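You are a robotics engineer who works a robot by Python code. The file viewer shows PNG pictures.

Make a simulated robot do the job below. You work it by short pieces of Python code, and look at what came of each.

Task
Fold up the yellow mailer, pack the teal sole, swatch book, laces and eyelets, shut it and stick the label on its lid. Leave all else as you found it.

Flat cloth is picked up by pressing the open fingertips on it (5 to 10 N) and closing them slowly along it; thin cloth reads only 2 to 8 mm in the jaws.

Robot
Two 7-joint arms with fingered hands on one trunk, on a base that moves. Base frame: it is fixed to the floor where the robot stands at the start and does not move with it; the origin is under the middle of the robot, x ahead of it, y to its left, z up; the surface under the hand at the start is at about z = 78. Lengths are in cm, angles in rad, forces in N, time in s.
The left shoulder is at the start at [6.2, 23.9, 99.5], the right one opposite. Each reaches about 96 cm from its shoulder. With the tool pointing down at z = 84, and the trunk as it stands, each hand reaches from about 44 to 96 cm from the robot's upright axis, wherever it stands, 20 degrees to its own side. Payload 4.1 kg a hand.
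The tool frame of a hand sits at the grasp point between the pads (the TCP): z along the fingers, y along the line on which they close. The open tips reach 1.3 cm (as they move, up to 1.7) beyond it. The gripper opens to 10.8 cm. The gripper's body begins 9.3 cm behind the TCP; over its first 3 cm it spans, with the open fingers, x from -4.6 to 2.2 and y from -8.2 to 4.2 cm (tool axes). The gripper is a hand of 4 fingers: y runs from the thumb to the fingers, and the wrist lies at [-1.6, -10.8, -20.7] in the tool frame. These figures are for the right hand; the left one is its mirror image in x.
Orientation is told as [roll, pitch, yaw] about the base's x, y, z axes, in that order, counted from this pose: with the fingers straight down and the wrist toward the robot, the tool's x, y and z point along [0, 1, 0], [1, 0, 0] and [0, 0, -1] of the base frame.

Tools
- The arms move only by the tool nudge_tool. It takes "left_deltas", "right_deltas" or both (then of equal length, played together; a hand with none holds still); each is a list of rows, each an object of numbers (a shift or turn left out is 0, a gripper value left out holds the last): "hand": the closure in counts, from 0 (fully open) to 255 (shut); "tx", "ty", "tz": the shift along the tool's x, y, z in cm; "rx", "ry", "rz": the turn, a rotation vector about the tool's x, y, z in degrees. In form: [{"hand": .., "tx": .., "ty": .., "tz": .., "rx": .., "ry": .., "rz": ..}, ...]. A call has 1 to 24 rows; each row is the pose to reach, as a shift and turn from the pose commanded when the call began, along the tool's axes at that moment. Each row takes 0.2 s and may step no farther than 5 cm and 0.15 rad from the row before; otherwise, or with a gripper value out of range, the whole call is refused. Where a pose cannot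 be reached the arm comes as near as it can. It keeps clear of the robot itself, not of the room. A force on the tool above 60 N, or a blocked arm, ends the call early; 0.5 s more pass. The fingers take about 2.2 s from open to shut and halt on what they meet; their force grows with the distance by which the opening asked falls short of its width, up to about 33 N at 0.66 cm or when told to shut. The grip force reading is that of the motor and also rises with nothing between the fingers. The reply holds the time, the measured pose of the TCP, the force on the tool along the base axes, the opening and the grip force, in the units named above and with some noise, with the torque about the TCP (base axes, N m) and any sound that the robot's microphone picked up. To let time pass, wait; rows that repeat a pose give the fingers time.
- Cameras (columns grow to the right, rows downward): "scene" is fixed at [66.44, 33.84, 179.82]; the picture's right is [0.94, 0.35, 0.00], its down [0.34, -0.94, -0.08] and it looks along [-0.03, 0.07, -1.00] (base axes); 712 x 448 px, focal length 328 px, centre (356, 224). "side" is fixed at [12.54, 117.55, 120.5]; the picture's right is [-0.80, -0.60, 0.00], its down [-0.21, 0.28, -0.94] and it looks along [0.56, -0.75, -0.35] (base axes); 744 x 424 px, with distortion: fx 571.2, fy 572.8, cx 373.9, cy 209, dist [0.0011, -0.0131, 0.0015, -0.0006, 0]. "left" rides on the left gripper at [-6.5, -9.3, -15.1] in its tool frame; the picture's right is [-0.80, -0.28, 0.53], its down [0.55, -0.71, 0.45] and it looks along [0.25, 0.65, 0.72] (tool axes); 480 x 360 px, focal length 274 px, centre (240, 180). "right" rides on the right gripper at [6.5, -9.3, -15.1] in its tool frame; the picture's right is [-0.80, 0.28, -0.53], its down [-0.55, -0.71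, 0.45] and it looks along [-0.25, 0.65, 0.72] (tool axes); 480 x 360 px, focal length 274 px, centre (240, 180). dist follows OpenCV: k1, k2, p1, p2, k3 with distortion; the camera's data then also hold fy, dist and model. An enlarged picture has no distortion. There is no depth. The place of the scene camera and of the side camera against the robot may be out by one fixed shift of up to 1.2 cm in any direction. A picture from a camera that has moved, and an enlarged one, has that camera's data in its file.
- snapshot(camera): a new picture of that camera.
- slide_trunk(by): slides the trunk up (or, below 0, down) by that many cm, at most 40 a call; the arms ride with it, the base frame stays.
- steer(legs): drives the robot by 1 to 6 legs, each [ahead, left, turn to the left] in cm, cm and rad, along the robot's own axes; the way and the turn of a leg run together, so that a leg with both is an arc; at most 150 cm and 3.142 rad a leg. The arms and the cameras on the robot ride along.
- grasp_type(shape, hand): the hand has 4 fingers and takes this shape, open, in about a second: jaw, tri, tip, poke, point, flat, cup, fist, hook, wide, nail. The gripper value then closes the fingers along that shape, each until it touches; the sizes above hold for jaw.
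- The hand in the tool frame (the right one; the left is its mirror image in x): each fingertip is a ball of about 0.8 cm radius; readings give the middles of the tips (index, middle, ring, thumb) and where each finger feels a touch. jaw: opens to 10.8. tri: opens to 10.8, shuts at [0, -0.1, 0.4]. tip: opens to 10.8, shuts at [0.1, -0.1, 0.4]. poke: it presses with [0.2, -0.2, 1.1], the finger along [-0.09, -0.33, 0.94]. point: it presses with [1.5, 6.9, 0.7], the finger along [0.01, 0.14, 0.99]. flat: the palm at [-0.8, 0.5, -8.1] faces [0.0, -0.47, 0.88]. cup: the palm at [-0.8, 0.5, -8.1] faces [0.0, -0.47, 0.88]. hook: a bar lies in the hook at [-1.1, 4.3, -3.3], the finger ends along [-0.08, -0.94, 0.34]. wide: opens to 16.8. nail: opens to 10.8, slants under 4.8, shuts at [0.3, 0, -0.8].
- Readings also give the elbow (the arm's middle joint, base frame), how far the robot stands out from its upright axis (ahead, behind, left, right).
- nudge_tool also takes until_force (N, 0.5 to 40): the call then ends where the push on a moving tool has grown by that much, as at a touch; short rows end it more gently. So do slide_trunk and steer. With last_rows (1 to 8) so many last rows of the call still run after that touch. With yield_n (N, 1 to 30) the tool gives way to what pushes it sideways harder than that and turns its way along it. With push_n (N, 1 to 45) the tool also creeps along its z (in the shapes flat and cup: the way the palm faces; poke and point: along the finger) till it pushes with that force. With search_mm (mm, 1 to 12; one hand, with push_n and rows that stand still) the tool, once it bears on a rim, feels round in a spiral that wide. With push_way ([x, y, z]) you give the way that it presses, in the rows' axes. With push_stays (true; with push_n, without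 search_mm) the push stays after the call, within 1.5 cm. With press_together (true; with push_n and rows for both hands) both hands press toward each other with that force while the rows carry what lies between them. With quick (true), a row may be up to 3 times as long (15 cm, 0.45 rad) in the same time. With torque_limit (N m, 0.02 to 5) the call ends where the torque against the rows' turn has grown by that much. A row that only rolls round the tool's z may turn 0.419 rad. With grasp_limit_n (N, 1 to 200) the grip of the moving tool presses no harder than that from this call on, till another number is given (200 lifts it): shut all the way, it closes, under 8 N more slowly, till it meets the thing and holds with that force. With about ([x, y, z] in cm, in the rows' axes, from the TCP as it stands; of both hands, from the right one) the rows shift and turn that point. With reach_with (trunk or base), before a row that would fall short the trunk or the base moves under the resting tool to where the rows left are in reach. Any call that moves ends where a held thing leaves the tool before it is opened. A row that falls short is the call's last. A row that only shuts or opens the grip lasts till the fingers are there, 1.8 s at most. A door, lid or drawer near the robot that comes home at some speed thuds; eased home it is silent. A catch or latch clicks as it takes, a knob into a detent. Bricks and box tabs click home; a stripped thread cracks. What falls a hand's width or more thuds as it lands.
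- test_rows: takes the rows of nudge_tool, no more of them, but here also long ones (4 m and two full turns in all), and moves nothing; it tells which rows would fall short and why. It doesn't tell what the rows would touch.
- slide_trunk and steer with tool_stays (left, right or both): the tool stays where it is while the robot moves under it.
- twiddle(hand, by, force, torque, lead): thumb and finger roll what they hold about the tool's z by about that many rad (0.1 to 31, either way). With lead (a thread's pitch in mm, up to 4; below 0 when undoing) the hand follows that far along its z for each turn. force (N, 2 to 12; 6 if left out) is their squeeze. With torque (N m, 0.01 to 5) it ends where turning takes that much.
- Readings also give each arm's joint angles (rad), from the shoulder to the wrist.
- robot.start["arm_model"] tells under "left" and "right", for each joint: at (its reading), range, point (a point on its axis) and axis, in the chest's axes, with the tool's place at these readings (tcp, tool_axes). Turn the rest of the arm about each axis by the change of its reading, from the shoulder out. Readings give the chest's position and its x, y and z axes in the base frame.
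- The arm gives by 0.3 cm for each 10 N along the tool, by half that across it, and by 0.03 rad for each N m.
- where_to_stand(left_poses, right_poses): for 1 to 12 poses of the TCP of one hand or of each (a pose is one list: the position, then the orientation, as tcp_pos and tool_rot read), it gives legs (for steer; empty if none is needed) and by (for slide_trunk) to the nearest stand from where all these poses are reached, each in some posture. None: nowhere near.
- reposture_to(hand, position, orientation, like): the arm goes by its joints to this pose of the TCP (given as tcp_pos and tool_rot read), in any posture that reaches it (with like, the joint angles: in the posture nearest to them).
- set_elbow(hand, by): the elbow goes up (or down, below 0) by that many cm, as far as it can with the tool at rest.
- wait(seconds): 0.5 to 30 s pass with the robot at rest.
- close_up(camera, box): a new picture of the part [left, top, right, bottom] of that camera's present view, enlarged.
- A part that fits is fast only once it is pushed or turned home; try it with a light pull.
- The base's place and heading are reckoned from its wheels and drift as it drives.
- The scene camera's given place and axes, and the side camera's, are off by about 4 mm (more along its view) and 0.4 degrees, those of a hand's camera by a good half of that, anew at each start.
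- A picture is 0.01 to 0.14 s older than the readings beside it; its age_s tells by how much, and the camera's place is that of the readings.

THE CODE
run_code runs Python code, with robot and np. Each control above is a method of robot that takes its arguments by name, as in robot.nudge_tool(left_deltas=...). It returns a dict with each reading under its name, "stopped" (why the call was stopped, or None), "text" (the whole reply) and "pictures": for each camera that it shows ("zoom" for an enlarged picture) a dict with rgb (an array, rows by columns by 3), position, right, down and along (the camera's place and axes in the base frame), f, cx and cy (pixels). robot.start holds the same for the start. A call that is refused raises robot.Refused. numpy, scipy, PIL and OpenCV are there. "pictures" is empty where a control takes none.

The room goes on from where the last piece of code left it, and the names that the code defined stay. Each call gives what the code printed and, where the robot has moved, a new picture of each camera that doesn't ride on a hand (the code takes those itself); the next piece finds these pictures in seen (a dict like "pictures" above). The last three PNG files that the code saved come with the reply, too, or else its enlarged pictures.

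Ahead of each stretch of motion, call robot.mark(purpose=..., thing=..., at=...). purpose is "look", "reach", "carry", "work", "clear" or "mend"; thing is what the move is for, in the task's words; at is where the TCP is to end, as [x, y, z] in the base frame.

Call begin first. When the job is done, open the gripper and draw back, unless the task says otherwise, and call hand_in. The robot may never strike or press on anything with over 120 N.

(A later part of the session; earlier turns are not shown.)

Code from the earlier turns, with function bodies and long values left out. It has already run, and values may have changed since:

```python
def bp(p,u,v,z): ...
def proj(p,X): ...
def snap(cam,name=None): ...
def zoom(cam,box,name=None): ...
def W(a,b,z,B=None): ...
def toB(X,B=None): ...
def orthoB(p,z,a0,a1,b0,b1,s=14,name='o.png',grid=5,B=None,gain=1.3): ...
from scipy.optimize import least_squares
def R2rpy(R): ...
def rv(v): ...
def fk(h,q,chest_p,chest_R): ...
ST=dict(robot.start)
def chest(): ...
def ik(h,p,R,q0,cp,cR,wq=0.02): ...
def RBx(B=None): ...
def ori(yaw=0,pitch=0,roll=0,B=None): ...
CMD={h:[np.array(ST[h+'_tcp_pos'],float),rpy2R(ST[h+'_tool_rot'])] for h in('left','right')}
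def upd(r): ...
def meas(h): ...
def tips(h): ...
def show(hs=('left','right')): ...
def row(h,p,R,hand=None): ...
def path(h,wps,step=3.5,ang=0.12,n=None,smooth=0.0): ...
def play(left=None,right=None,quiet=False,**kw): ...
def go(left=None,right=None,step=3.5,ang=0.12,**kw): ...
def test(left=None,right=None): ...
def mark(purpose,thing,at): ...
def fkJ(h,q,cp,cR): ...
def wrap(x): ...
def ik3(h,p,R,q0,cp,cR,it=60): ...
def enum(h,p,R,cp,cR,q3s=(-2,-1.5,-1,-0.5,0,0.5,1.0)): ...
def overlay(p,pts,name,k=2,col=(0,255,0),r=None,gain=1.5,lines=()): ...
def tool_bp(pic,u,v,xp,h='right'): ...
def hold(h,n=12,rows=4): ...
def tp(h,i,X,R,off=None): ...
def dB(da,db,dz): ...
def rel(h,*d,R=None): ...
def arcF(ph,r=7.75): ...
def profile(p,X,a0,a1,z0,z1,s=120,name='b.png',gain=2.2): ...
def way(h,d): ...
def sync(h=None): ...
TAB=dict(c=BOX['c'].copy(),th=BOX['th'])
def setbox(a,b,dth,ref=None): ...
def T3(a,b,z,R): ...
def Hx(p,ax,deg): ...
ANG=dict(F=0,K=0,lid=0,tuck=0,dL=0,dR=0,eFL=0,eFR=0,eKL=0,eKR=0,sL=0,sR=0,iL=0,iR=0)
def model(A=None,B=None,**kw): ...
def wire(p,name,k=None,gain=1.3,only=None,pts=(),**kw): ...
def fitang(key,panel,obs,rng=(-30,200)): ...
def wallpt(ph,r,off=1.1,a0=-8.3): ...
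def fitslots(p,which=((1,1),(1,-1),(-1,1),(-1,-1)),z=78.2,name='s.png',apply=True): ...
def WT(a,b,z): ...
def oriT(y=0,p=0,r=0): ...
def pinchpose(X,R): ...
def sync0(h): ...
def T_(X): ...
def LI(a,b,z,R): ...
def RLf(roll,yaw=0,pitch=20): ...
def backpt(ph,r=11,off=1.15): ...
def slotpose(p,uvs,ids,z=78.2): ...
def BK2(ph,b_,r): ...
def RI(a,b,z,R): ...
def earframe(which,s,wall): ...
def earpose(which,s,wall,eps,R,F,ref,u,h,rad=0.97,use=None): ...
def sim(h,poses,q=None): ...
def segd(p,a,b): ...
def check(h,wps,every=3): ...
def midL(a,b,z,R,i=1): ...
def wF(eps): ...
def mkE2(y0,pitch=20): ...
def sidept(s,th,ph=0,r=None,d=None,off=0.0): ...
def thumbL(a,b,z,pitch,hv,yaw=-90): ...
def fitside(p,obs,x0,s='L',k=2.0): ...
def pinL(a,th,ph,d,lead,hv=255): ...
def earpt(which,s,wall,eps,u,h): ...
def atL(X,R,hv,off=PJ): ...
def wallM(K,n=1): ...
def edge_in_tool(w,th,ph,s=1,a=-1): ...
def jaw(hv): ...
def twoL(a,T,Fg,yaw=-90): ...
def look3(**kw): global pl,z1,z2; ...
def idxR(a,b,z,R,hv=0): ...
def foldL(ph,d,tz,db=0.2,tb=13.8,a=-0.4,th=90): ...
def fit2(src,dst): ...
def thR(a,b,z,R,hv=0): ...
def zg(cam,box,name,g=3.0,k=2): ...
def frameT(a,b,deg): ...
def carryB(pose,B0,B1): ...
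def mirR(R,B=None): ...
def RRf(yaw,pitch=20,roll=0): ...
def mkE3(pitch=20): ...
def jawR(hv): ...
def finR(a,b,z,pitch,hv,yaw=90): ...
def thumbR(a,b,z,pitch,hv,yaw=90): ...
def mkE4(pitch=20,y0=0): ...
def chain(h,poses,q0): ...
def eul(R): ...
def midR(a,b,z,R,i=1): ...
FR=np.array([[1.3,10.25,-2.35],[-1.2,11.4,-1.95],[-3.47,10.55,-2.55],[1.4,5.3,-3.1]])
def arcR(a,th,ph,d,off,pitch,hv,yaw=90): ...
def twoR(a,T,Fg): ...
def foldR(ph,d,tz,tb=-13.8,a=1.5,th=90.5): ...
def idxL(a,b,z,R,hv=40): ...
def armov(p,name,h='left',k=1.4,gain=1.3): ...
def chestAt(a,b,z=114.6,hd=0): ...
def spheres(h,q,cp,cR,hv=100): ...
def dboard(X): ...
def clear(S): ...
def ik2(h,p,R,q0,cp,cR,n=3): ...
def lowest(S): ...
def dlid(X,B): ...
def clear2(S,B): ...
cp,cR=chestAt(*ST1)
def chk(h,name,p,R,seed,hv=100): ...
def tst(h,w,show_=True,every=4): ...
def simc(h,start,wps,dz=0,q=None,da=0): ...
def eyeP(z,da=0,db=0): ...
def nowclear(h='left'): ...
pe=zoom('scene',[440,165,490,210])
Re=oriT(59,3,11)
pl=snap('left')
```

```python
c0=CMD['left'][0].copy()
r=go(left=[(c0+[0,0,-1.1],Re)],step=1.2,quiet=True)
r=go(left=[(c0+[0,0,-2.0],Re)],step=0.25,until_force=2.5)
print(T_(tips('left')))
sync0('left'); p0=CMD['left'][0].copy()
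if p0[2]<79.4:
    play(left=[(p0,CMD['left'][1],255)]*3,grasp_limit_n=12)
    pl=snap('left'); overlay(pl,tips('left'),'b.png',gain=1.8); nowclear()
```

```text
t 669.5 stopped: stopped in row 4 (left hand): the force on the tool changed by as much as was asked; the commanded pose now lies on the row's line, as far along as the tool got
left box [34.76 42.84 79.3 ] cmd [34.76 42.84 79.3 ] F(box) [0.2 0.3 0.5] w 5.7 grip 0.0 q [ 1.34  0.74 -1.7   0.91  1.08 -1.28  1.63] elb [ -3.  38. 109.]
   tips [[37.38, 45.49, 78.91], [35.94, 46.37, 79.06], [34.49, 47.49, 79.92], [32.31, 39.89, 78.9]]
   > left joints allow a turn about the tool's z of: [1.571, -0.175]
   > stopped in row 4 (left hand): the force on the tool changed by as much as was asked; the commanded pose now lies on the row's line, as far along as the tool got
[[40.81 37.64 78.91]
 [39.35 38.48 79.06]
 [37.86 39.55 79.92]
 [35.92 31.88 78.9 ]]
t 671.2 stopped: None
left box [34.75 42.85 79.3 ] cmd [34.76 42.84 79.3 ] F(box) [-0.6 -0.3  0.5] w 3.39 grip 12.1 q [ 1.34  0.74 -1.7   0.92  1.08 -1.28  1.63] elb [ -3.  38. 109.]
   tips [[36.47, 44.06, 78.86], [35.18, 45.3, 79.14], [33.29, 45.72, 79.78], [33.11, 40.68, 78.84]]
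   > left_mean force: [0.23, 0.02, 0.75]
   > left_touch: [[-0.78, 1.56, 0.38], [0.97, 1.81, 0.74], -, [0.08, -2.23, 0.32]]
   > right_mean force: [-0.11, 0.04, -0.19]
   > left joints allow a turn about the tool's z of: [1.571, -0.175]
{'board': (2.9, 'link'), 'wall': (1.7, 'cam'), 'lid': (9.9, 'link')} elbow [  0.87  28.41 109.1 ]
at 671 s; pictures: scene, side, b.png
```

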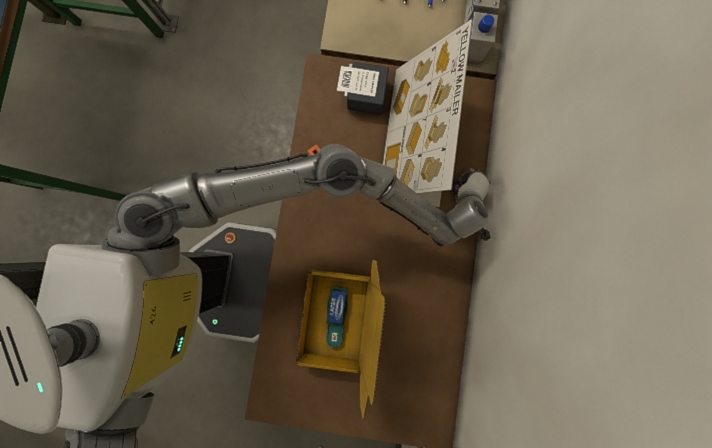

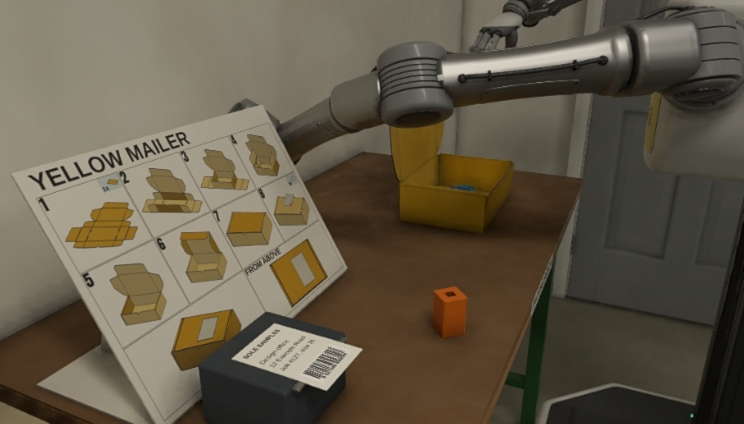

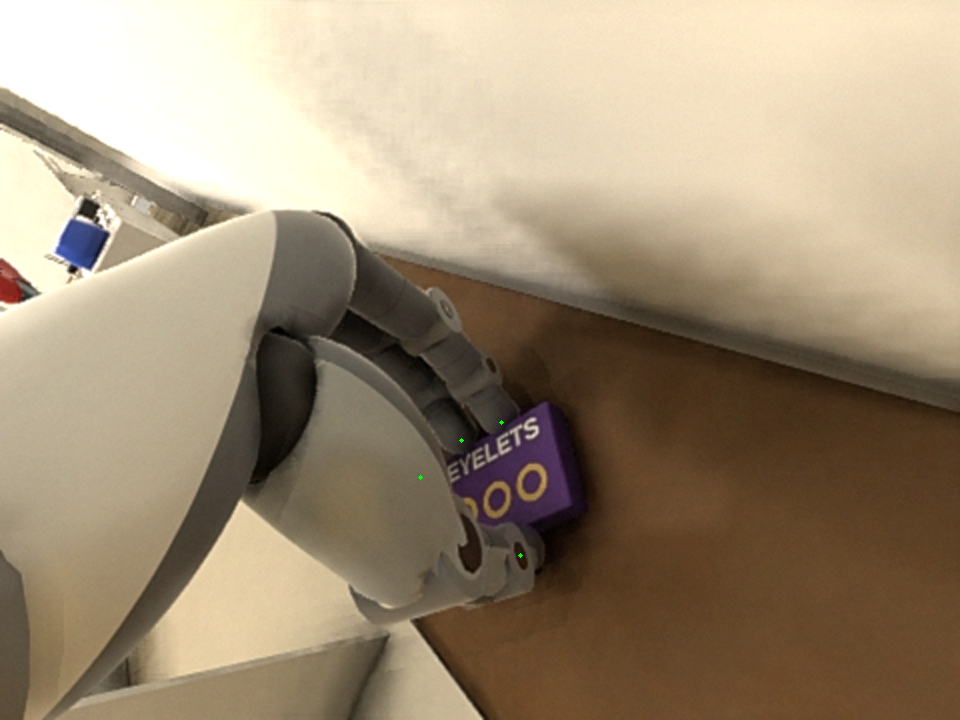

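```python
_ef=earframe
LID=dict(a=8.99,z=85.83,lam=89.0)
def earframe(which,s,wall):
    if which!='D': return _ef(which,s,wall)
    K=np.radians(LID['lam']); return np.array([LID['a'],s*11.6,LID['z']]),np.array([-np.cos(K),0,np.sin(K)]),np.array([-np.sin(K),0,-np.cos(K)]),np.array([0,s,0.])
FLm=FR*np.array([-1,1,1])
def mkD(s,pitch=5,h=10.5):
    E=[]
    for eps,yaw,ref,u in [(-12,0,0,5.6),(10,0,0,5.6),(30,0,0,5.6),(50,0,0,5.6),(70,0,1,4.6),(90,2,1,4.4),(110,7,1,4.9),(128,12,2,4.4),(145,16,2,4.8),(158,19,2,5.0),(168,20,2,5.1)]:
        R=RRf(yaw,pitch)
        E.append(earpose('D',-1,0,eps,R,FR,ref,u,h) if s<0 else earpose('D',1,0,eps,mirR(R),FLm,ref,u,h))
    return E
DRs=mkD(-1); DLs=mkD(1)
def chk2(h,name,w,seed):
    q,e,m=ik2(h,w[0],w[1],seed,cp,cR); c=clear(spheres(h,q,cp,cR,150))
    print('  ',h[0],name,np.round(q,1),'e',round(e,1),'m',round(m,2),'elb',T_(fk(h,q,cp,cR)[2][3]).round(),c['board']); return q
for st in[(-55,-9,112.6),(-56,-3,116)]:
    cp,cR=chestAt(*st); print(st)
    q=chk2('left','place',(W(0.5,-5,81.6),ori(8,3,11)),[1.3,0.7,-1.9,2,0.6,-1.4,2])
    q=chk2('left','tuck',(W(9.2,-4,106.5),ori(0)),q)
    for k in(0,5,10): q=chk2('left','flap%d'%k,DLs[k],[1.5,1,-1.9,1.5,0.1,0.7,1.0])
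    q=chk2('left','rim',(W(-2,12.7,86.9)-RLf(0,0,0)@FLm[1],RLf(0,0,0)),q)
    for sd in([0.3,1.2,-1.2,1.6,-1.4,-1.0,2.0],[0.3,1.2,-1.2,1.6,1.7,1.0,-1.0],[0,1,-0.5,1.5,-2.0,-1.2,1.5]):
        q=chk2('left','label pick',(WT(-3.4,61,85.8),oriT(0,70)),sd)
    q=chk2('left','label place',(W(-4,0,88),ori(0,70)),[0.42,0.46,-1.4,1.94,-1.39,-1.53,1.62])
    for k in(0,5,10): q=chk2('right','flap%d'%k,DRs[k],[1.5,1,-1.9,1.5,0.1,0.7,1.0])
    q=chk2('right','tuck',(W(9.2,4,106.5),ori(0)),[1.9,0.6,-1.8,1.8,1.2,-1.2,1.8])
    q=chk2('right','fold',(W(4.7,4,102.7),ori(0,75)),q)
    q=chk2('right','corner',(W(8,2,101),ori(0,-35)),[1.9,0.6,-1.8,1.8,1.2,-1.2,1.8])
    q=chk2('right','shut',(W(-6,2,86),ori(0,15)),q)
```

```text
(-55, -9, 112.6)
   l place [ 1.6  0.4 -1.8  1.8  0.9 -1.5  2.1] e 0.0 m 0.5 elb [ -8.  13. 116.] (32.7, 'upper')
   l tuck [ 1.9  0.6 -1.5  1.7  1.3 -1.3  1.6] e 0.0 m 0.68 elb [-11.  20. 129.] (38.2, 'fing')
   l flap0 [ 1.5  1.  -1.9  0.9 -0.3  1.2  1.4] e 0.0 m 0.66 elb [-14.  35. 118.] (6.2, 'hand')
   l flap5 [ 1.6  1.2 -1.9  1.5 -0.4  0.9  1.6] e 0.0 m 0.65 elb [-21.  42. 123.] (15.1, 'tip')
   l flap10 [ 1.7  1.2 -2.1  1.8 -0.5  0.4  2. ] e 0.0 m 0.5 elb [-20.  40. 126.] (20.5, 'link')
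   l rim [ 1.4  1.3 -1.9  1.7 -0.6  0.8  1.7] e 0.0 m 0.7 elb [-22.  44. 119.] (15.7, 'tip')
   l label pick [-0.3  1.4 -0.4  1.4 -1.6 -1.   3. ] e 6.4 m 0.01 elb [-51.  52. 106.] (16.5, 'tip')
   l label pick [ 0.2  1.6 -1.2  1.6  1.6  1.3  0. ] e 0.0 m 0.71 elb [-44.  53. 110.] (16.4, 'tip')
   l label pick [-0.3  1.4 -0.4  1.4 -1.6 -1.   3. ] e 6.4 m 0.01 elb [-51.  52. 106.] (16.5, 'tip')
   l label place [ 0.5  0.4 -1.2  1.8 -1.3 -1.4  1.6] e 0.0 m 0.62 elb [-29.  24.  81.] (34.7, 'upper')
   r flap0 [ 1.5  0.9 -1.9  0.7 -0.2  1.4  1.4] e 0.0 m 0.65 elb [-12. -51. 117.] (57.8, 'fing')
   r flap5 [ 1.6  1.2 -1.9  1.4 -0.4  1.   1.5] e 0.0 m 0.65 elb [-19. -59. 122.] (56.3, 'fing')
   r flap10 [ 1.7  1.2 -2.   1.7 -0.5  0.5  2. ] e 0.0 m 0.53 elb [-19. -58. 126.] (49.2, 'fing')
   r tuck [ 2.   0.6 -1.7  1.7  1.3 -1.2  1.6] e 0.0 m 0.8 elb [-12. -37. 132.] (32.4, 'fing')
   r fold [ 1.1  0.4 -1.4  1.8 -0.9 -1.6  1.7] e 0.0 m 0.4 elb [-13. -41.  97.] (34.7, 'tip')
   r corner [ 1.8  0.4 -1.5  1.1  1.9 -1.5  1. ] e 0.0 m 0.52 elb [ -9. -32. 125.] (32.8, 'cam')
   r shut [ 1.5  0.6 -1.8  2.3  0.4 -1.6  2.2] e 0.0 m 0.24 elb [ -9. -41. 114.] (36.0, 'tip')
(-56, -3, 116)
   l place [ 1.6  0.2 -1.8  1.6  0.9 -1.5  2. ] e 0.0 m 0.51 elb [ -9.  13. 115.] (33.6, 'upper')
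   l tuck [ 1.8  0.5 -1.5  1.6  1.2 -1.3  1.6] e 0.0 m 0.67 elb [-10.  20. 129.] (38.2, 'fing')
   l flap0 [ 1.5  0.9 -1.9  0.9 -0.2  1.1  1.4] e 0.0 m 0.65 elb [-13.  38. 120.] (6.2, 'hand')
   l flap5 [ 1.6  1.1 -1.9  1.5 -0.4  0.8  1.6] e 0.0 m 0.62 elb [-18.  45. 125.] (15.1, 'tip')
   l flap10 [ 1.8  1.  -2.2  1.8 -0.2  0.2  1.9] e 0.0 m 0.38 elb [-17.  41. 130.] (21.3, 'link')
   l rim [ 1.5  1.1 -1.9  1.6 -0.6  0.6  1.7] e 0.0 m 0.62 elb [-19.  46. 122.] (15.7, 'tip')
   l label pick [-0.1  1.4 -0.7  1.4 -1.6 -1.1  3. ] e 4.5 m 0.01 elb [-49.  58. 108.] (16.7, 'tip')
   l label pick [ 0.2  1.5 -1.1  1.7  1.6  1.3 -0.2] e 0.0 m 0.72 elb [-45.  59. 111.] (16.4, 'tip')
   l label pick [-0.1  1.4 -0.7  1.4 -1.6 -1.1  3. ] e 4.5 m 0.01 elb [-49.  58. 108.] (16.7, 'tip')
   l label place [ 0.5  0.2 -1.3  1.6 -1.4 -1.4  1.7] e 0.0 m 0.61 elb [-29.  24.  83.] (35.3, 'upper')
   r flap0 [ 1.4  0.7 -2.   0.3 -0.1  1.6  1.2] e 0.0 m 0.29 elb [-12. -42. 115.] (57.8, 'fing')
   r flap5 [ 1.5  1.2 -1.9  1.3 -0.3  1.1  1.4] e 0.0 m 0.66 elb [-21. -54. 123.] (56.3, 'fing')
   r flap10 [ 1.6  1.2 -2.   1.6 -0.4  0.6  1.8] e 0.0 m 0.57 elb [-22. -55. 126.] (49.2, 'fing')
   r tuck [ 1.9  0.7 -1.7  1.8  1.2 -1.1  1.6] e 0.0 m 0.72 elb [-13. -36. 133.] (32.4, 'fing')
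   r fold [ 1.   0.6 -1.5  1.9 -0.9 -1.6  1.8] e 0.0 m 0.42 elb [-15. -40. 101.] (34.7, 'tip')
   r corner [ 1.7  0.6 -1.5  1.2  1.8 -1.4  1. ] e 0.0 m 0.57 elb [-10. -31. 127.] (32.8, 'cam')
   r shut [ 1.2  0.7 -1.7  2.3  0.2 -1.6  2. ] e 0.0 m 0.24 elb [-13. -42. 109.] (36.0, 'tip')
at 671 s; pictures: none, as the robot has not moved
```

```python
wl=[(eyeP(82,-0.3,-0.6)[0],Re),(WT(36.8,30.5,84.8),oriT(48,4,12)),(WT(33.5,23.5,88),oriT(30,4,10)),(WT(26,19.5,91.5),oriT(17,3,8)),(WT(20,19,92),oriT(12,3,8))]
if tst('left',wl):
    mark('carry','eyelets',W(0.5,-5.2,81.7))
    r=go(left=wl,step=2.6,ang=0.09)
    if not r['stopped'] and ST['left_gripper_width']>2.5:
        r=robot.steer(legs=[[-12,1.5,0.0]]); upd(r); sync0('left'); sync0('right'); show()
        print(T_(np.r_[ST['robot x, y, heading'][:2],0]),ST['robot x, y, heading'][2])
    pl=snap('left'); wire(pl,'a.png',only=['base','F','K','lid','dL','tuck','sL'],gain=1.4)
    pr=snap('right'); wire(pr,'b.png',only=['base','F','K','lid','dR','tuck'],gain=1.6)
```

```text
every row is in reach
    [[0.9, 1.1, -1.3, 1.6], [1.4, 1.0, -1.3, 1.6], [1.7, 0.9, -1.3, 1.6], [2.0, 0.8, -1.3, 1.6], [2.2, 0.8, -1.3, 1.6]] err 0.02 {'board': (2.9, 'wrist'), 'wall': (1.7, 'cam'), 'lid': (3.0, 'cam')}
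t 674.3 stopped: None
left box [15.86 27.46 92.27] cmd [15.99 27.51 92.  ] F(box) [-0.7 -0.8 -0.5] w 3.12 grip 11.5 q [ 1.47  1.31 -1.65  2.23  0.78 -1.3   1.63] elb [-14.  52. 120.]
   tips [[17.98, 27.11, 91.82], [17.8, 28.84, 92.17], [16.97, 30.5, 92.62], [13.23, 27.26, 91.88]]
   > left_touch: [[-0.77, 1.44, 0.54], [1.26, 1.85, 1.11], -, [0.07, -2.2, 0.35]]
   > left joints allow a turn about the tool's z of: [4.189, -1.571]
t 676.2 stopped: None
left box [ 3.99 29.18 91.99] cmd [ 3.99 29.18 91.99] F(box) [0.1 0.1 0.5] w 3.13 grip 12.1 q [ 1.47  1.3  -1.65  2.23  0.78 -1.3   1.63] elb [-26.  54. 121.]
   tips [[6.1, 28.83, 91.53], [5.92, 30.57, 91.88], [5.09, 32.23, 92.34], [1.35, 28.97, 91.61]]
right box [-11.61 -26.31 103.45] cmd [-11.61 -26.31 103.45] F(box) [ 0.2 -0.  -0.2] w 7.03 grip 0.1 q [ 2.34  1.69 -2.56  2.06 -0.44  0.62  1.91] elb [-45. -56. 131.]
   tips [[-10.62, -22.04, 103.84], [-8.87, -22.79, 103.85], [-7.42, -23.61, 104.12], [-12.91, -30.28, 102.39]]
   > left_touch: [[-0.88, 1.48, 0.5], [1.26, 1.95, 1.17], -, [0.01, -2.21, 0.35]]
[-54.49  -9.56   0.  ] 0.203
at 676 s; pictures: scene, side, a.png, b.png
```

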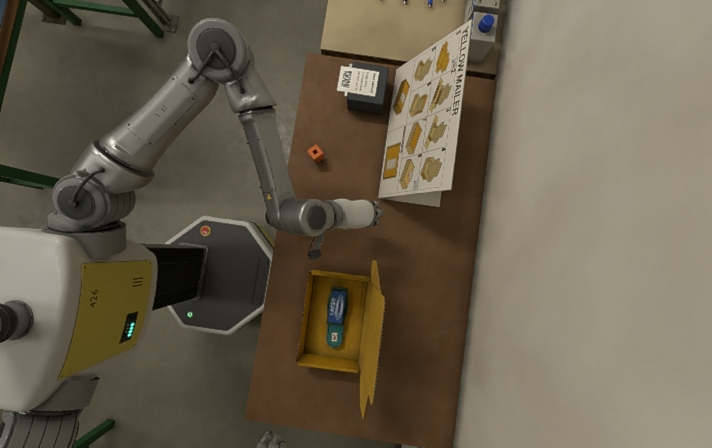

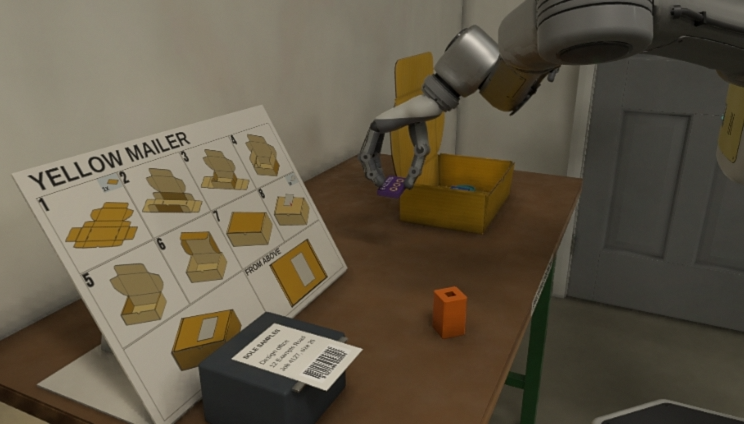

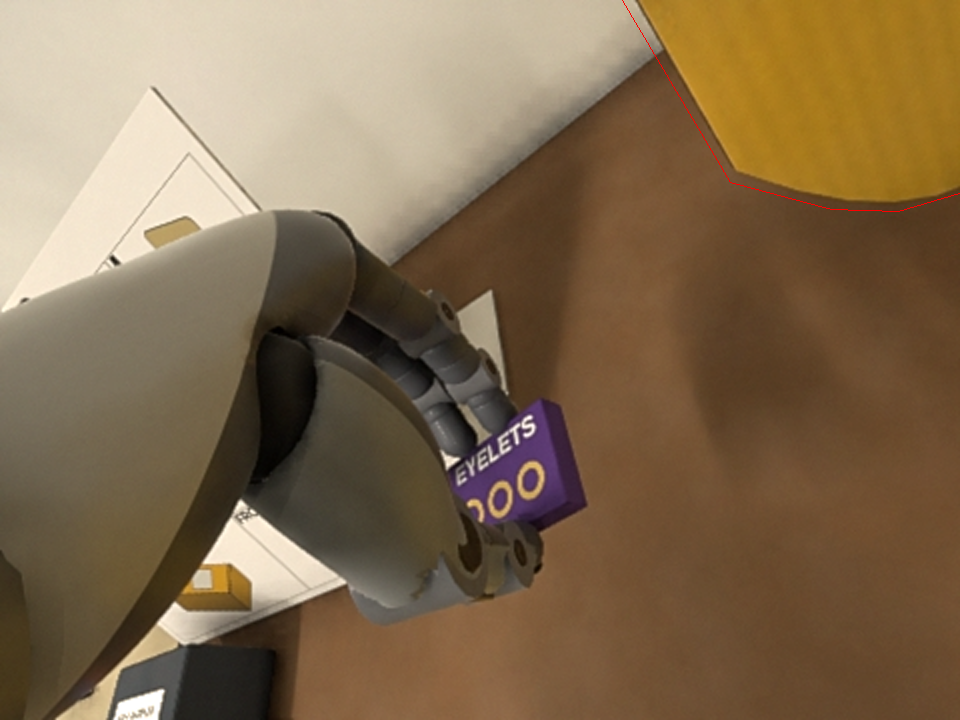

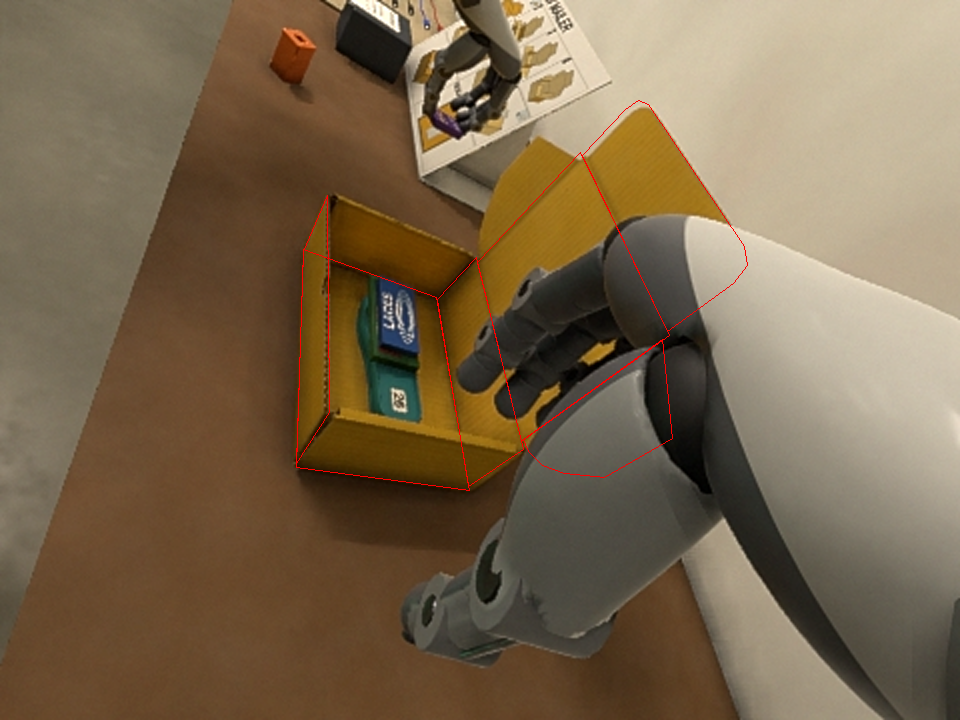

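```python
p1=zg('left',[205,180,315,285],'a.png',g=2.0,k=1)
p2=zg('side',[355,160,435,210],'b.png',g=2.0,k=1)
p3=zg('right',[195,35,255,80],'c.png',g=2.5,k=1)
print(p1['rgb'].shape,p2['rgb'].shape)
```

```text
(360, 480, 3) (423, 744, 3)
at 676 s; pictures: a.png, b.png, c.png
```

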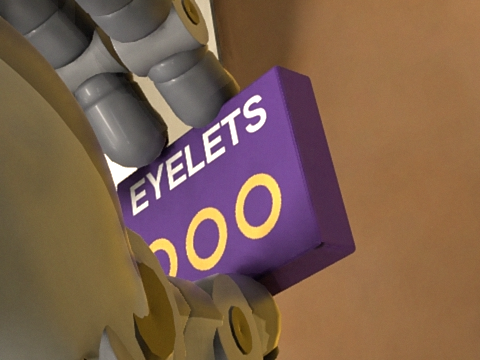

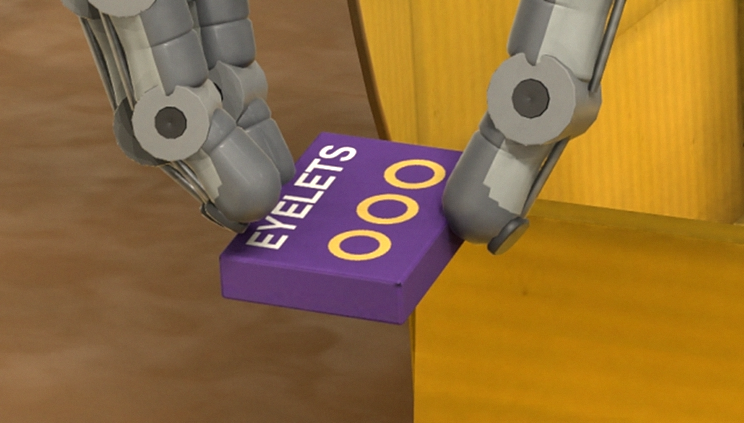

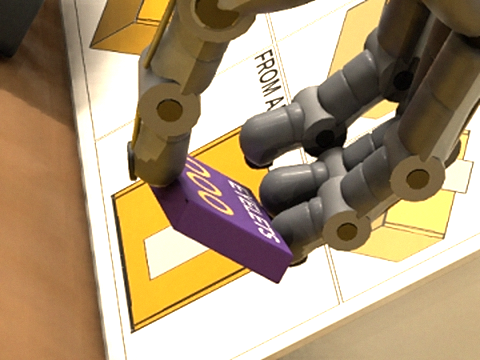

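```python
# packet frame: x long (toward the left end), y toward the fingers' side, z up; top face z=0
def pk(x,y,z): return np.array([x*2.675,y*1.9,z*-1.15])
obs=[(p1,pk(-1,1,0),(277,67)),(p1,pk(-1,1,1),(308,77)),(p1,pk(-1,-1,0),(322,243)),(p1,pk(-1,-1,1),(355,249)),(p1,pk(1,1,0),(117,187)),
     (p2,pk(1,1,0),(220,257)),(p2,pk(1,1,1),(222,296)),(p2,pk(1,-1,0),(401,286)),(p2,pk(1,-1,1),(404,324)),(p2,pk(-1,1,0),(324,133))]
tp,Rt=meas('left')
def f(x):
    R=RBx()@np.array([[0,1,0],[1,0,0],[0,0,1.]])
    M=rv(x[3:6])@RBx(); ex,ey,ez=M[:,1],M[:,0],M[:,2]
    out=[]
    for p,c,uv in obs:
        X=tp+x[:3]+c[0]*ex+c[1]*ey+c[2]*ez+(x[6:9] if p is p2 else 0); out+=list(proj(p,X)-uv)
    return np.r_[out,x[6:9]*3]
s=least_squares(f,np.zeros(9)); print(np.round(s.x,2),np.round(s.fun,1))
M=rv(s.x[3:6])@RBx(); print('long axis (box)',np.round(RBx().T@M[:,1],2),'normal',np.round(RBx().T@M[:,2],2),'top centre - tcp (box)',np.round(RBx().T@s.x[:3],2))
PKR=Rt.T@M; PKp=Rt.T@s.x[:3]
Rlevel=RBx()@PKR.T; print('tool axes for a level, square packet',np.round(RBx().T@Rlevel,2))
```

```text
[ 0.1   0.41 -1.1  -0.16 -0.07  0.01  0.55 -1.4   0.17] [-4.2 -0.2  3.3  3.4 -3.9 -0.7  4.9  2.1  0.4 -5.6  0.6 -7.   0.4  5.7  2.7 -5.8  0.5  8.5 -4.4 -1.2  1.7 -4.2  0.5]
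long axis (box) [-0.01  0.99 -0.17] normal [-0.04  0.17  0.98] top centre - tcp (box) [ 0.19  0.37 -1.1 ]
tool axes for a level, square packet [[-0.16  0.99  0.  ]
 [ 0.94  0.16  0.31]
 [ 0.31  0.05 -0.95]]
at 676 s; pictures: none, as the robot has not moved
```

```python
Rq=ori(8,1,17)
wl=[(W(0.5,17,92),ori(6,2,11)),(W(0.3,0,90),ori(8,1,16)),(W(0.3,-5.5,87),Rq),(W(0.3,-5.6,83.6),Rq)]
if tst('left',wl+[(W(0.3,-5.6,81.6),Rq)]):
    mark('carry','eyelets',W(0.3,-5.6,81.9))
    go(left=wl,step=2.8,ang=0.09)
    pl=snap('left'); wire(pl,'a.png',only=['base','F','K'],gain=1.6)
    pr=zg('right',[130,110,270,250],'b.png',g=2.0,k=2)
```

```text
every row is in reach
    [[2.2, 0.8, -1.3, 1.7], [2.3, 0.8, -1.5, 1.7], [2.2, 0.9, -1.6, 1.8], [2.1, 1.0, -1.7, 1.9], [1.9, 1.0, -1.7, 1.9], [1.8, 1.0, -1.7, 1.9], [1.8, 1.0, -1.7, 1.9]] err 0.03 {'board': (10.4, 'tip'), 'wall': (31.2, 'fing'), 'lid': (1.7, 'fing')}
t 679.8 stopped: None
left box [ 0.29 -5.63 83.77] cmd [ 0.3 -5.6 83.6] F(box) [-0.7  0.1  0.1] w 3.17 grip 12.1 q [ 1.59  0.33 -1.67  1.8   0.99 -1.69  1.93] elb [-12.  21. 114.]
   tips [[2.37, -6.1, 83.2], [2.25, -4.26, 83.83], [1.52, -2.7, 84.48], [-2.37, -5.7, 83.54]]
   > left_touch: [[-0.82, 1.5, 0.39], [1.34, 1.91, 1.22], -, [-0.02, -2.26, 0.41]]
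   > left joints allow a turn about the tool's z of: [3.142, -0.698]
at 680 s; pictures: scene, side, a.png, b.png
```

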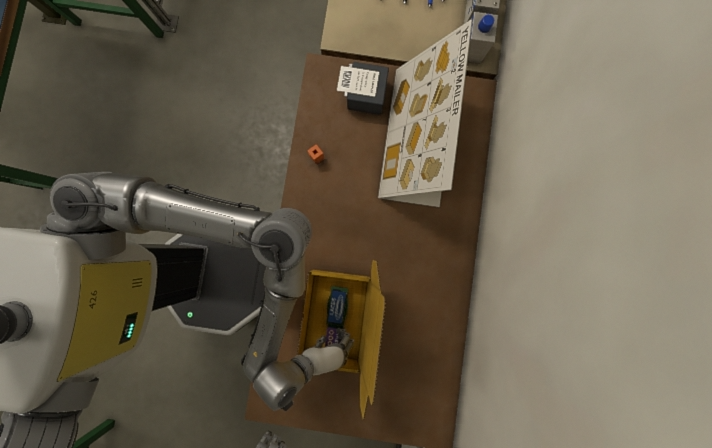

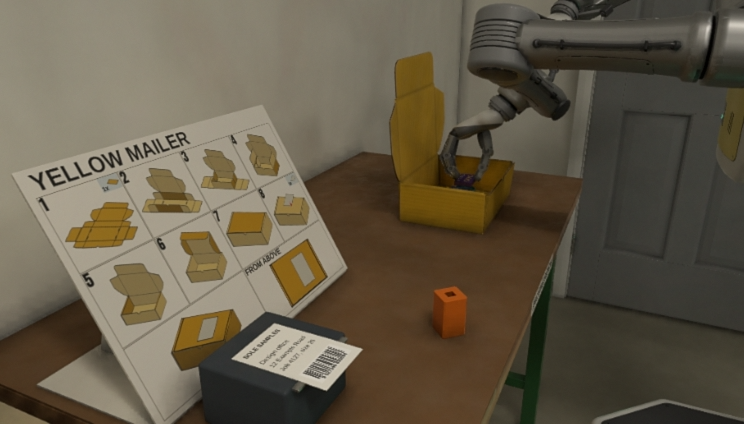

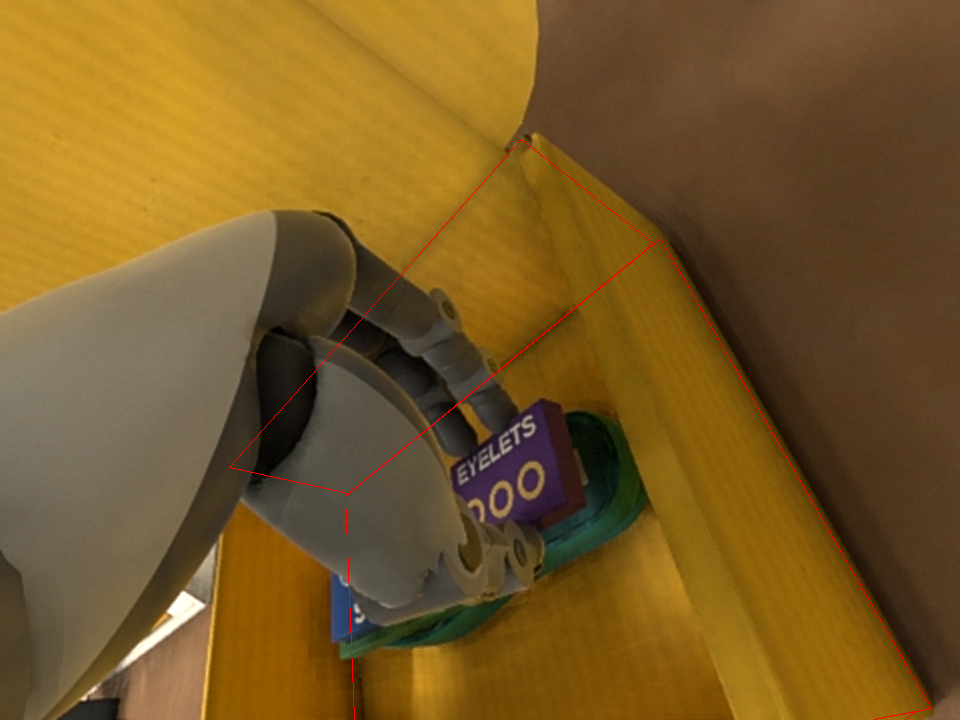

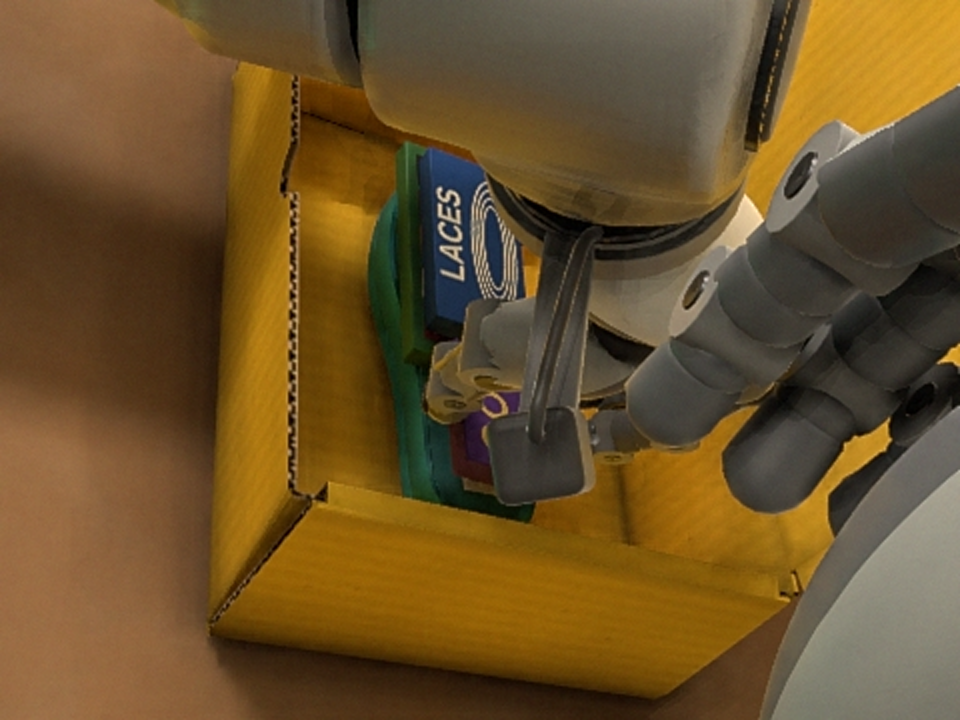

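```python
r=go(left=[(W(0.4,-5.5,82.6),Rq)],step=1.0,quiet=True)
r=go(left=[(W(0.4,-5.5,81.2),Rq)],step=0.25,until_force=2.5)
pl=snap('left','a.png')
pz=zoom('scene',[330,250,420,425],'b.png'); pd=zoom('side',[350,40,500,200],'c.png')
print(ANG)
```

```text
t 682.4 stopped: stopped in row 3 (left hand): the force on the tool changed by as much as was asked; the commanded pose now lies on the row's line, as far along as the tool got
left box [ 0.38 -5.58 82.69] cmd [ 0.38 -5.58 82.69] F(box) [ 0.4 -0.1  1.2] w 0.0 grip 8.0 q [ 1.57  0.32 -1.68  1.78  0.97 -1.68  1.93] elb [-12.  21. 113.]
   tips [[1.15, -6.28, 82.06], [0.74, -4.49, 82.69], [0.32, -2.88, 83.55], [0.01, -5.76, 82.35]]
   > left joints allow a turn about the tool's z of: [3.142, -1.745]
   > stopped in row 3 (left hand): the force on the tool changed by as much as was asked; the commanded pose now lies on the row's line, as far along as the tool got
{'F': 86, 'K': 86, 'lid': 1, 'tuck': 0, 'dL': 10, 'dR': 0, 'eFL': 90, 'eFR': 0, 'eKL': 90, 'eKR': 0, 'sL': 90, 'sR': 0, 'iL': 180, 'iR': 0}
at 682 s; pictures: scene, side, a.png, b.png, c.png
```

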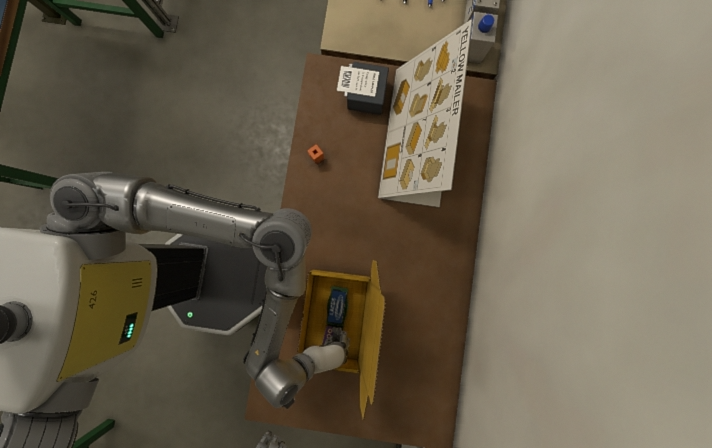

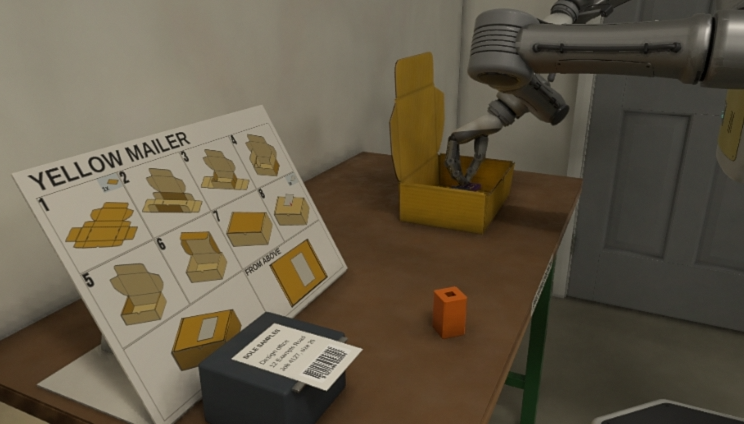

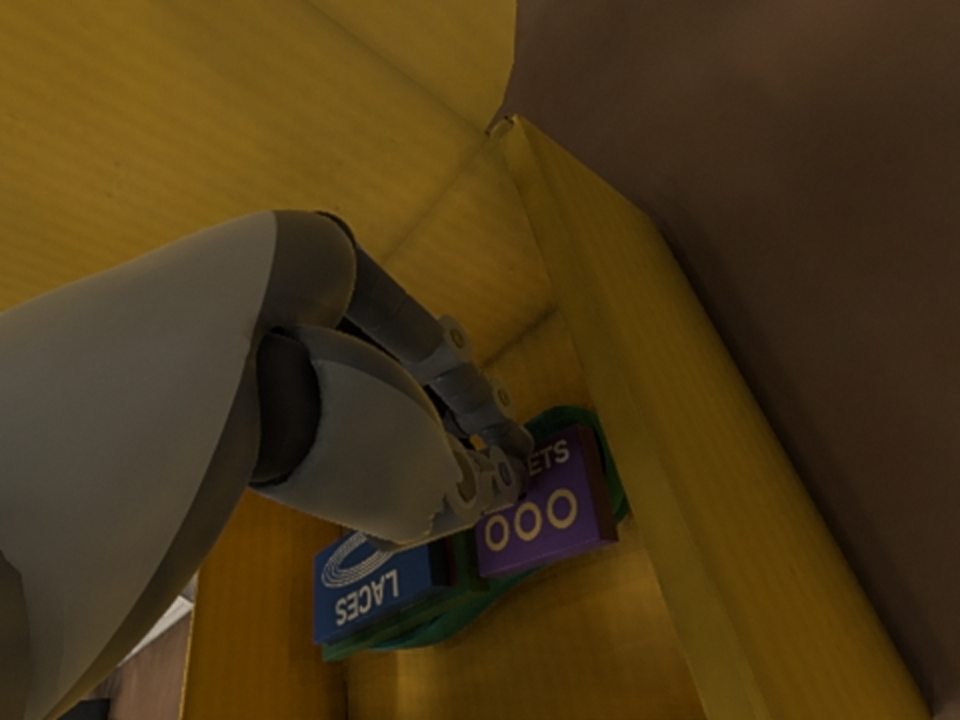

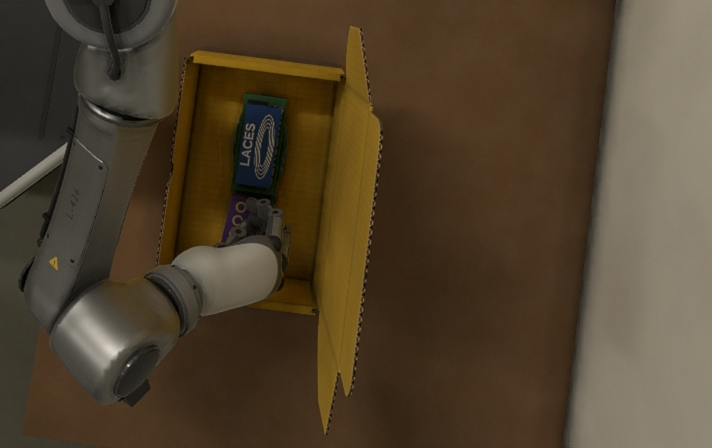

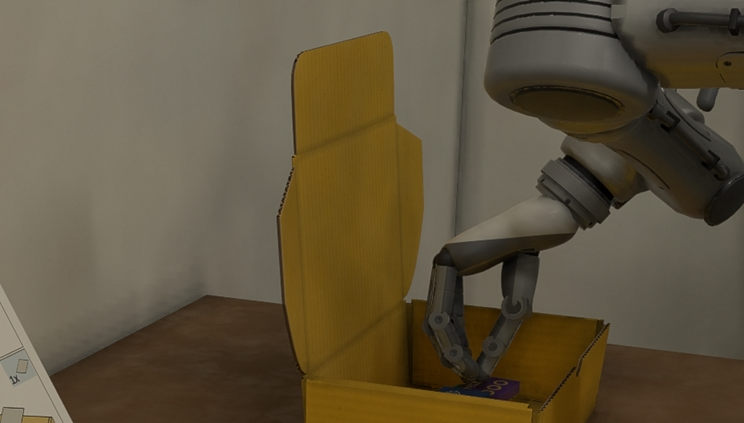

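```python
ANG.update(eFR=90,eKR=90,sR=90,iR=180)
obs=[(pd,'dL',5,(279,215)),(pd,'dR',5,(422,141)),(pd,'lid',2,(293,157)),(pd,'lid',3,(397,122)),(pz,'dL',5,(360,28)),(pz,'dR',5,(327,434)),(pz,'lid',2,(372,112))]
P=model(); 
for n in('lid','dL','dR'): print(n,np.round(toB(P[n]),1).tolist())
def f(x):
    P=model(lid=x[0],dL=x[1],dR=x[2]); o=[]
    for p,n,i,uv in obs:
        if n=='lid': i={2:2,3:3}[i]
        o+=list(proj(p,P[n][i])-uv)
    return np.array(o)
s=least_squares(f,[1,10,0]); print(np.round(s.x,1),np.round(s.fun,1))
ANG.update(lid=s.x[0],dL=s.x[1],dR=s.x[2])
wire(pz,'a.png',only=['base','K','F','lid','dL','dR','tuck']); wire(pd,'b.png',only=['base','K','F','lid','dL','dR','tuck'])
print(np.round(toB(model()['tuck']),2))
```

```text
lid [[9.0, -11.7, 85.9], [9.0, 11.7, 85.9], [9.9, 11.7, 102.3], [9.9, -11.7, 102.3]]
dL [[9.0, 11.6, 86.2], [8.8, 13.0, 86.4], [8.5, 14.8, 87.7], [8.3, 16.5, 89.7], [8.2, 18.5, 93.2], [8.5, 18.5, 99.4], [9.8, 11.6, 101.7]]
dR [[9.0, -11.6, 86.2], [9.0, -13.0, 86.4], [9.1, -14.9, 87.6], [9.2, -16.6, 89.6], [9.4, -18.6, 93.1], [9.7, -18.6, 99.3], [9.8, -11.6, 101.7]]
[-1.7 10.6  1.2] [-1.2  1.7 -2.1 -2.1 -0.2  0.6 -4.3 -7.  -1.9 -1.4 -1.8 -2.6 -3.1 -8.1]
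[[ 10.63 -11.25 102.25]
 [ 10.63  11.25 102.25]
 [ 11.17  11.25 107.72]
 [ 11.3   10.7  109.02]
 [ 11.35   9.3  109.51]
 [ 11.35  -9.3  109.51]
 [ 11.3  -10.7  109.02]
 [ 11.17 -11.25 107.72]]
at 682 s; pictures: a.png, b.png
```

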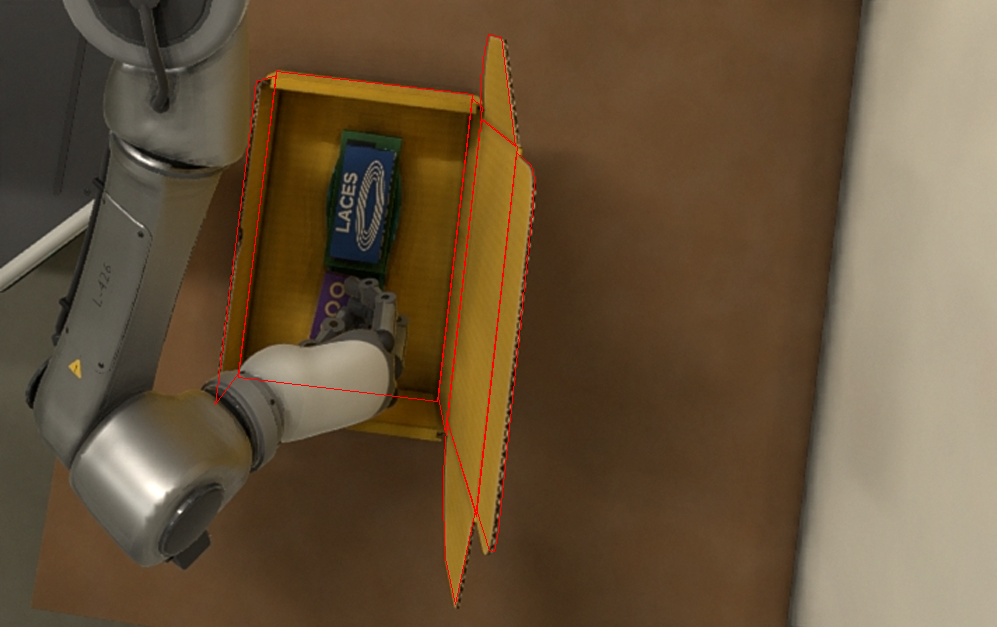

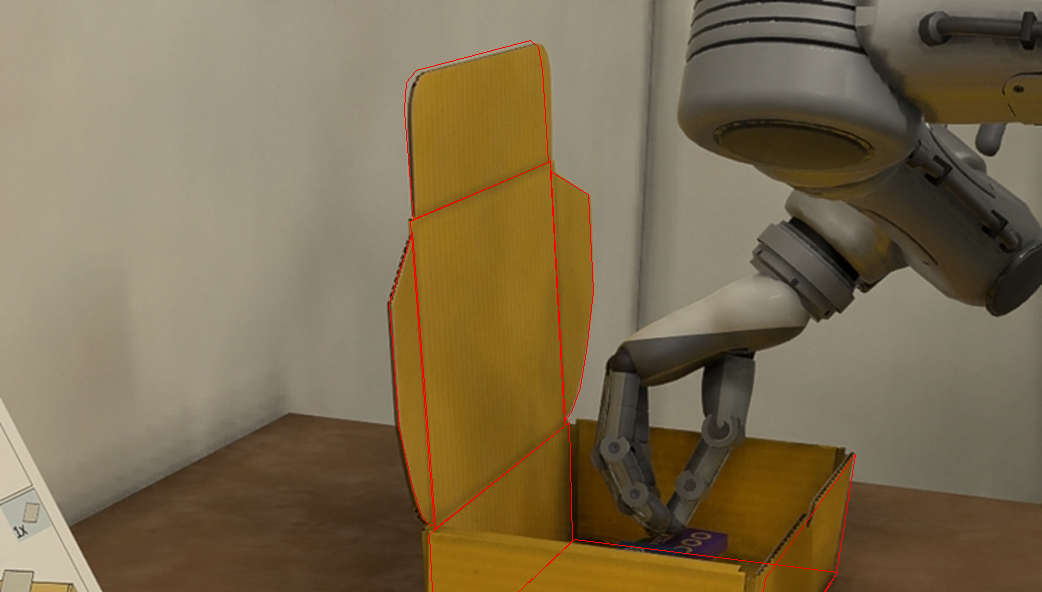

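```python
LID['lam']=95.5; DRs=mkD(-1); DLs=mkD(1)
sync0('left'); sync0('right')
Rt_=ori(0,-5)
wl=[(W(0.4,-5.3,88),ori(6,1,12),255),(W(2,-4,103),ori(0,0,2),190),(W(6.5,-4,112.3),ori(0,-2),165),(W(11.2,-4,112),Rt_,165),(W(10.85,-4,106.5),Rt_,165)]
preR=(DRs[0][0]+dB(0.3,-5.5,0),DRs[0][1])
wr=[(W(-2,-33,100),ori(80,7)),preR]
for w in DRs: print(np.round(toB(w[0]+FR@w[1].T),1).tolist())
if tst('left',wl) & tst('right',wr+DRs):
    mark('reach','yellow mailer tuck flap (steady the lid)',wl[-1][0])
    go(left=wl,right=wr,step=3.0,ang=0.11)
    pz=zoom('scene',[300,250,420,425]); wire(pz,'a.png',only=['base','K','F','lid','dL','dR','tuck'])
    pl=snap('left'); wire(pl,'b.png',only=['base','K','F','lid','dL','dR','tuck'],gain=1.5)
    pd=zg('side',[350,0,520,130],'c.png',g=1.7,k=1)
```

```text
[[13.2, -16.6, 96.0], [15.7, -15.5, 95.7], [18.0, -16.4, 96.2], [13.1, -21.6, 96.3]]
[[10.0, -17.3, 96.3], [12.5, -16.1, 96.0], [14.7, -17.0, 96.5], [9.9, -22.3, 96.6]]
[[8.0, -16.9, 96.5], [10.5, -15.8, 96.2], [12.8, -16.7, 96.7], [7.9, -21.9, 96.8]]
[[6.3, -15.9, 96.6], [8.8, -14.8, 96.3], [11.1, -15.7, 96.9], [6.2, -20.9, 96.9]]
[[3.5, -15.3, 97.0], [6.0, -14.1, 96.7], [8.3, -15.0, 97.2], [3.4, -20.3, 97.3]]
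[[3.1, -13.7, 97.0], [5.6, -12.6, 96.7], [7.9, -13.5, 97.2], [2.8, -18.7, 97.3]]
[[2.5, -11.7, 97.1], [5.1, -10.8, 96.8], [7.2, -12.0, 97.3], [1.7, -16.6, 97.4]]
[[1.2, -8.9, 96.4], [3.9, -8.3, 96.1], [6.0, -9.7, 96.7], [0.1, -13.8, 96.8]]
[[1.8, -7.2, 96.4], [4.5, -6.7, 96.1], [6.5, -8.2, 96.6], [0.3, -12.0, 96.7]]
[[2.6, -6.0, 96.3], [5.4, -5.7, 96.0], [7.2, -7.3, 96.5], [0.9, -10.7, 96.6]]
[[3.4, -5.4, 96.2], [6.2, -5.2, 96.0], [8.0, -6.8, 96.5], [1.6, -10.1, 96.6]]
every row is in reach
    [[1.8, 1.0, -1.7, 1.9], [1.9, 1.0, -1.6, 1.9], [2.0, 1.1, -1.6, 1.8], [1.9, 1.2, -1.5, 1.6], [1.6, 1.3, -1.5, 1.4], [1.6, 1.3, -1.5, 1.4], [1.6, 1.3, -1.5, 1.4]] err 0.03 {'board': (31.4, 'upper'), 'wall': (22.3, 'fing'), 'lid': (-0.4, 'fing')}
every row is in reach
    [[2.0, -0.4, 0.7, 1.8], [1.7, -0.2, 0.9, 1.5], [1.4, -0.0, 1.0, 1.3], [1.0, 0.1, 1.2, 1.2], [0.6, 0.2, 1.4, 1.2], [1.1, 0.1, 1.2, 1.2], [1.5, -0.0, 0.9, 1.3], [1.8, -0.0, 0.5, 1.5], [1.8, -0.0, 0.4, 1.6]] err 0.02 {'board': (47.7, 'fing'), 'wall': (16.9, 'wrist'), 'lid': (0.5, 'fing')}
t 686.5 stopped: None
left box [ 10.72  -4.   106.55] cmd [ 10.85  -4.   106.5 ] F(box) [0.1 0.2 0.7] w 3.57 grip 0.1 q [ 1.75  0.6  -1.32  1.61  1.27 -1.48  1.42] elb [-13.  29. 124.]
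   tips [[13.32, -4.9, 105.93], [13.24, -3.13, 105.91], [13.46, -1.23, 106.31], [8.06, -3.82, 106.49]]
right box [ 14.85 -32.12  92.84] cmd [ 14.83 -32.14  92.74] F(box) [-0.7  0.4 -0.3] w 7.03 grip 0.0 q [ 1.5   0.83 -2.09  0.51 -0.07  1.49  1.23] elb [-18. -40. 116.]
   tips [[13.95, -27.81, 92.86], [15.85, -27.75, 92.87], [17.51, -27.86, 93.17], [15.35, -36.34, 92.14]]
   > left joints allow a turn about the tool's z of: [2.094, -1.396]
   > right joints allow a turn about the tool's z of: [1.396, 0.0]
at 686 s; pictures: scene, side, a.png, b.png, c.png
```

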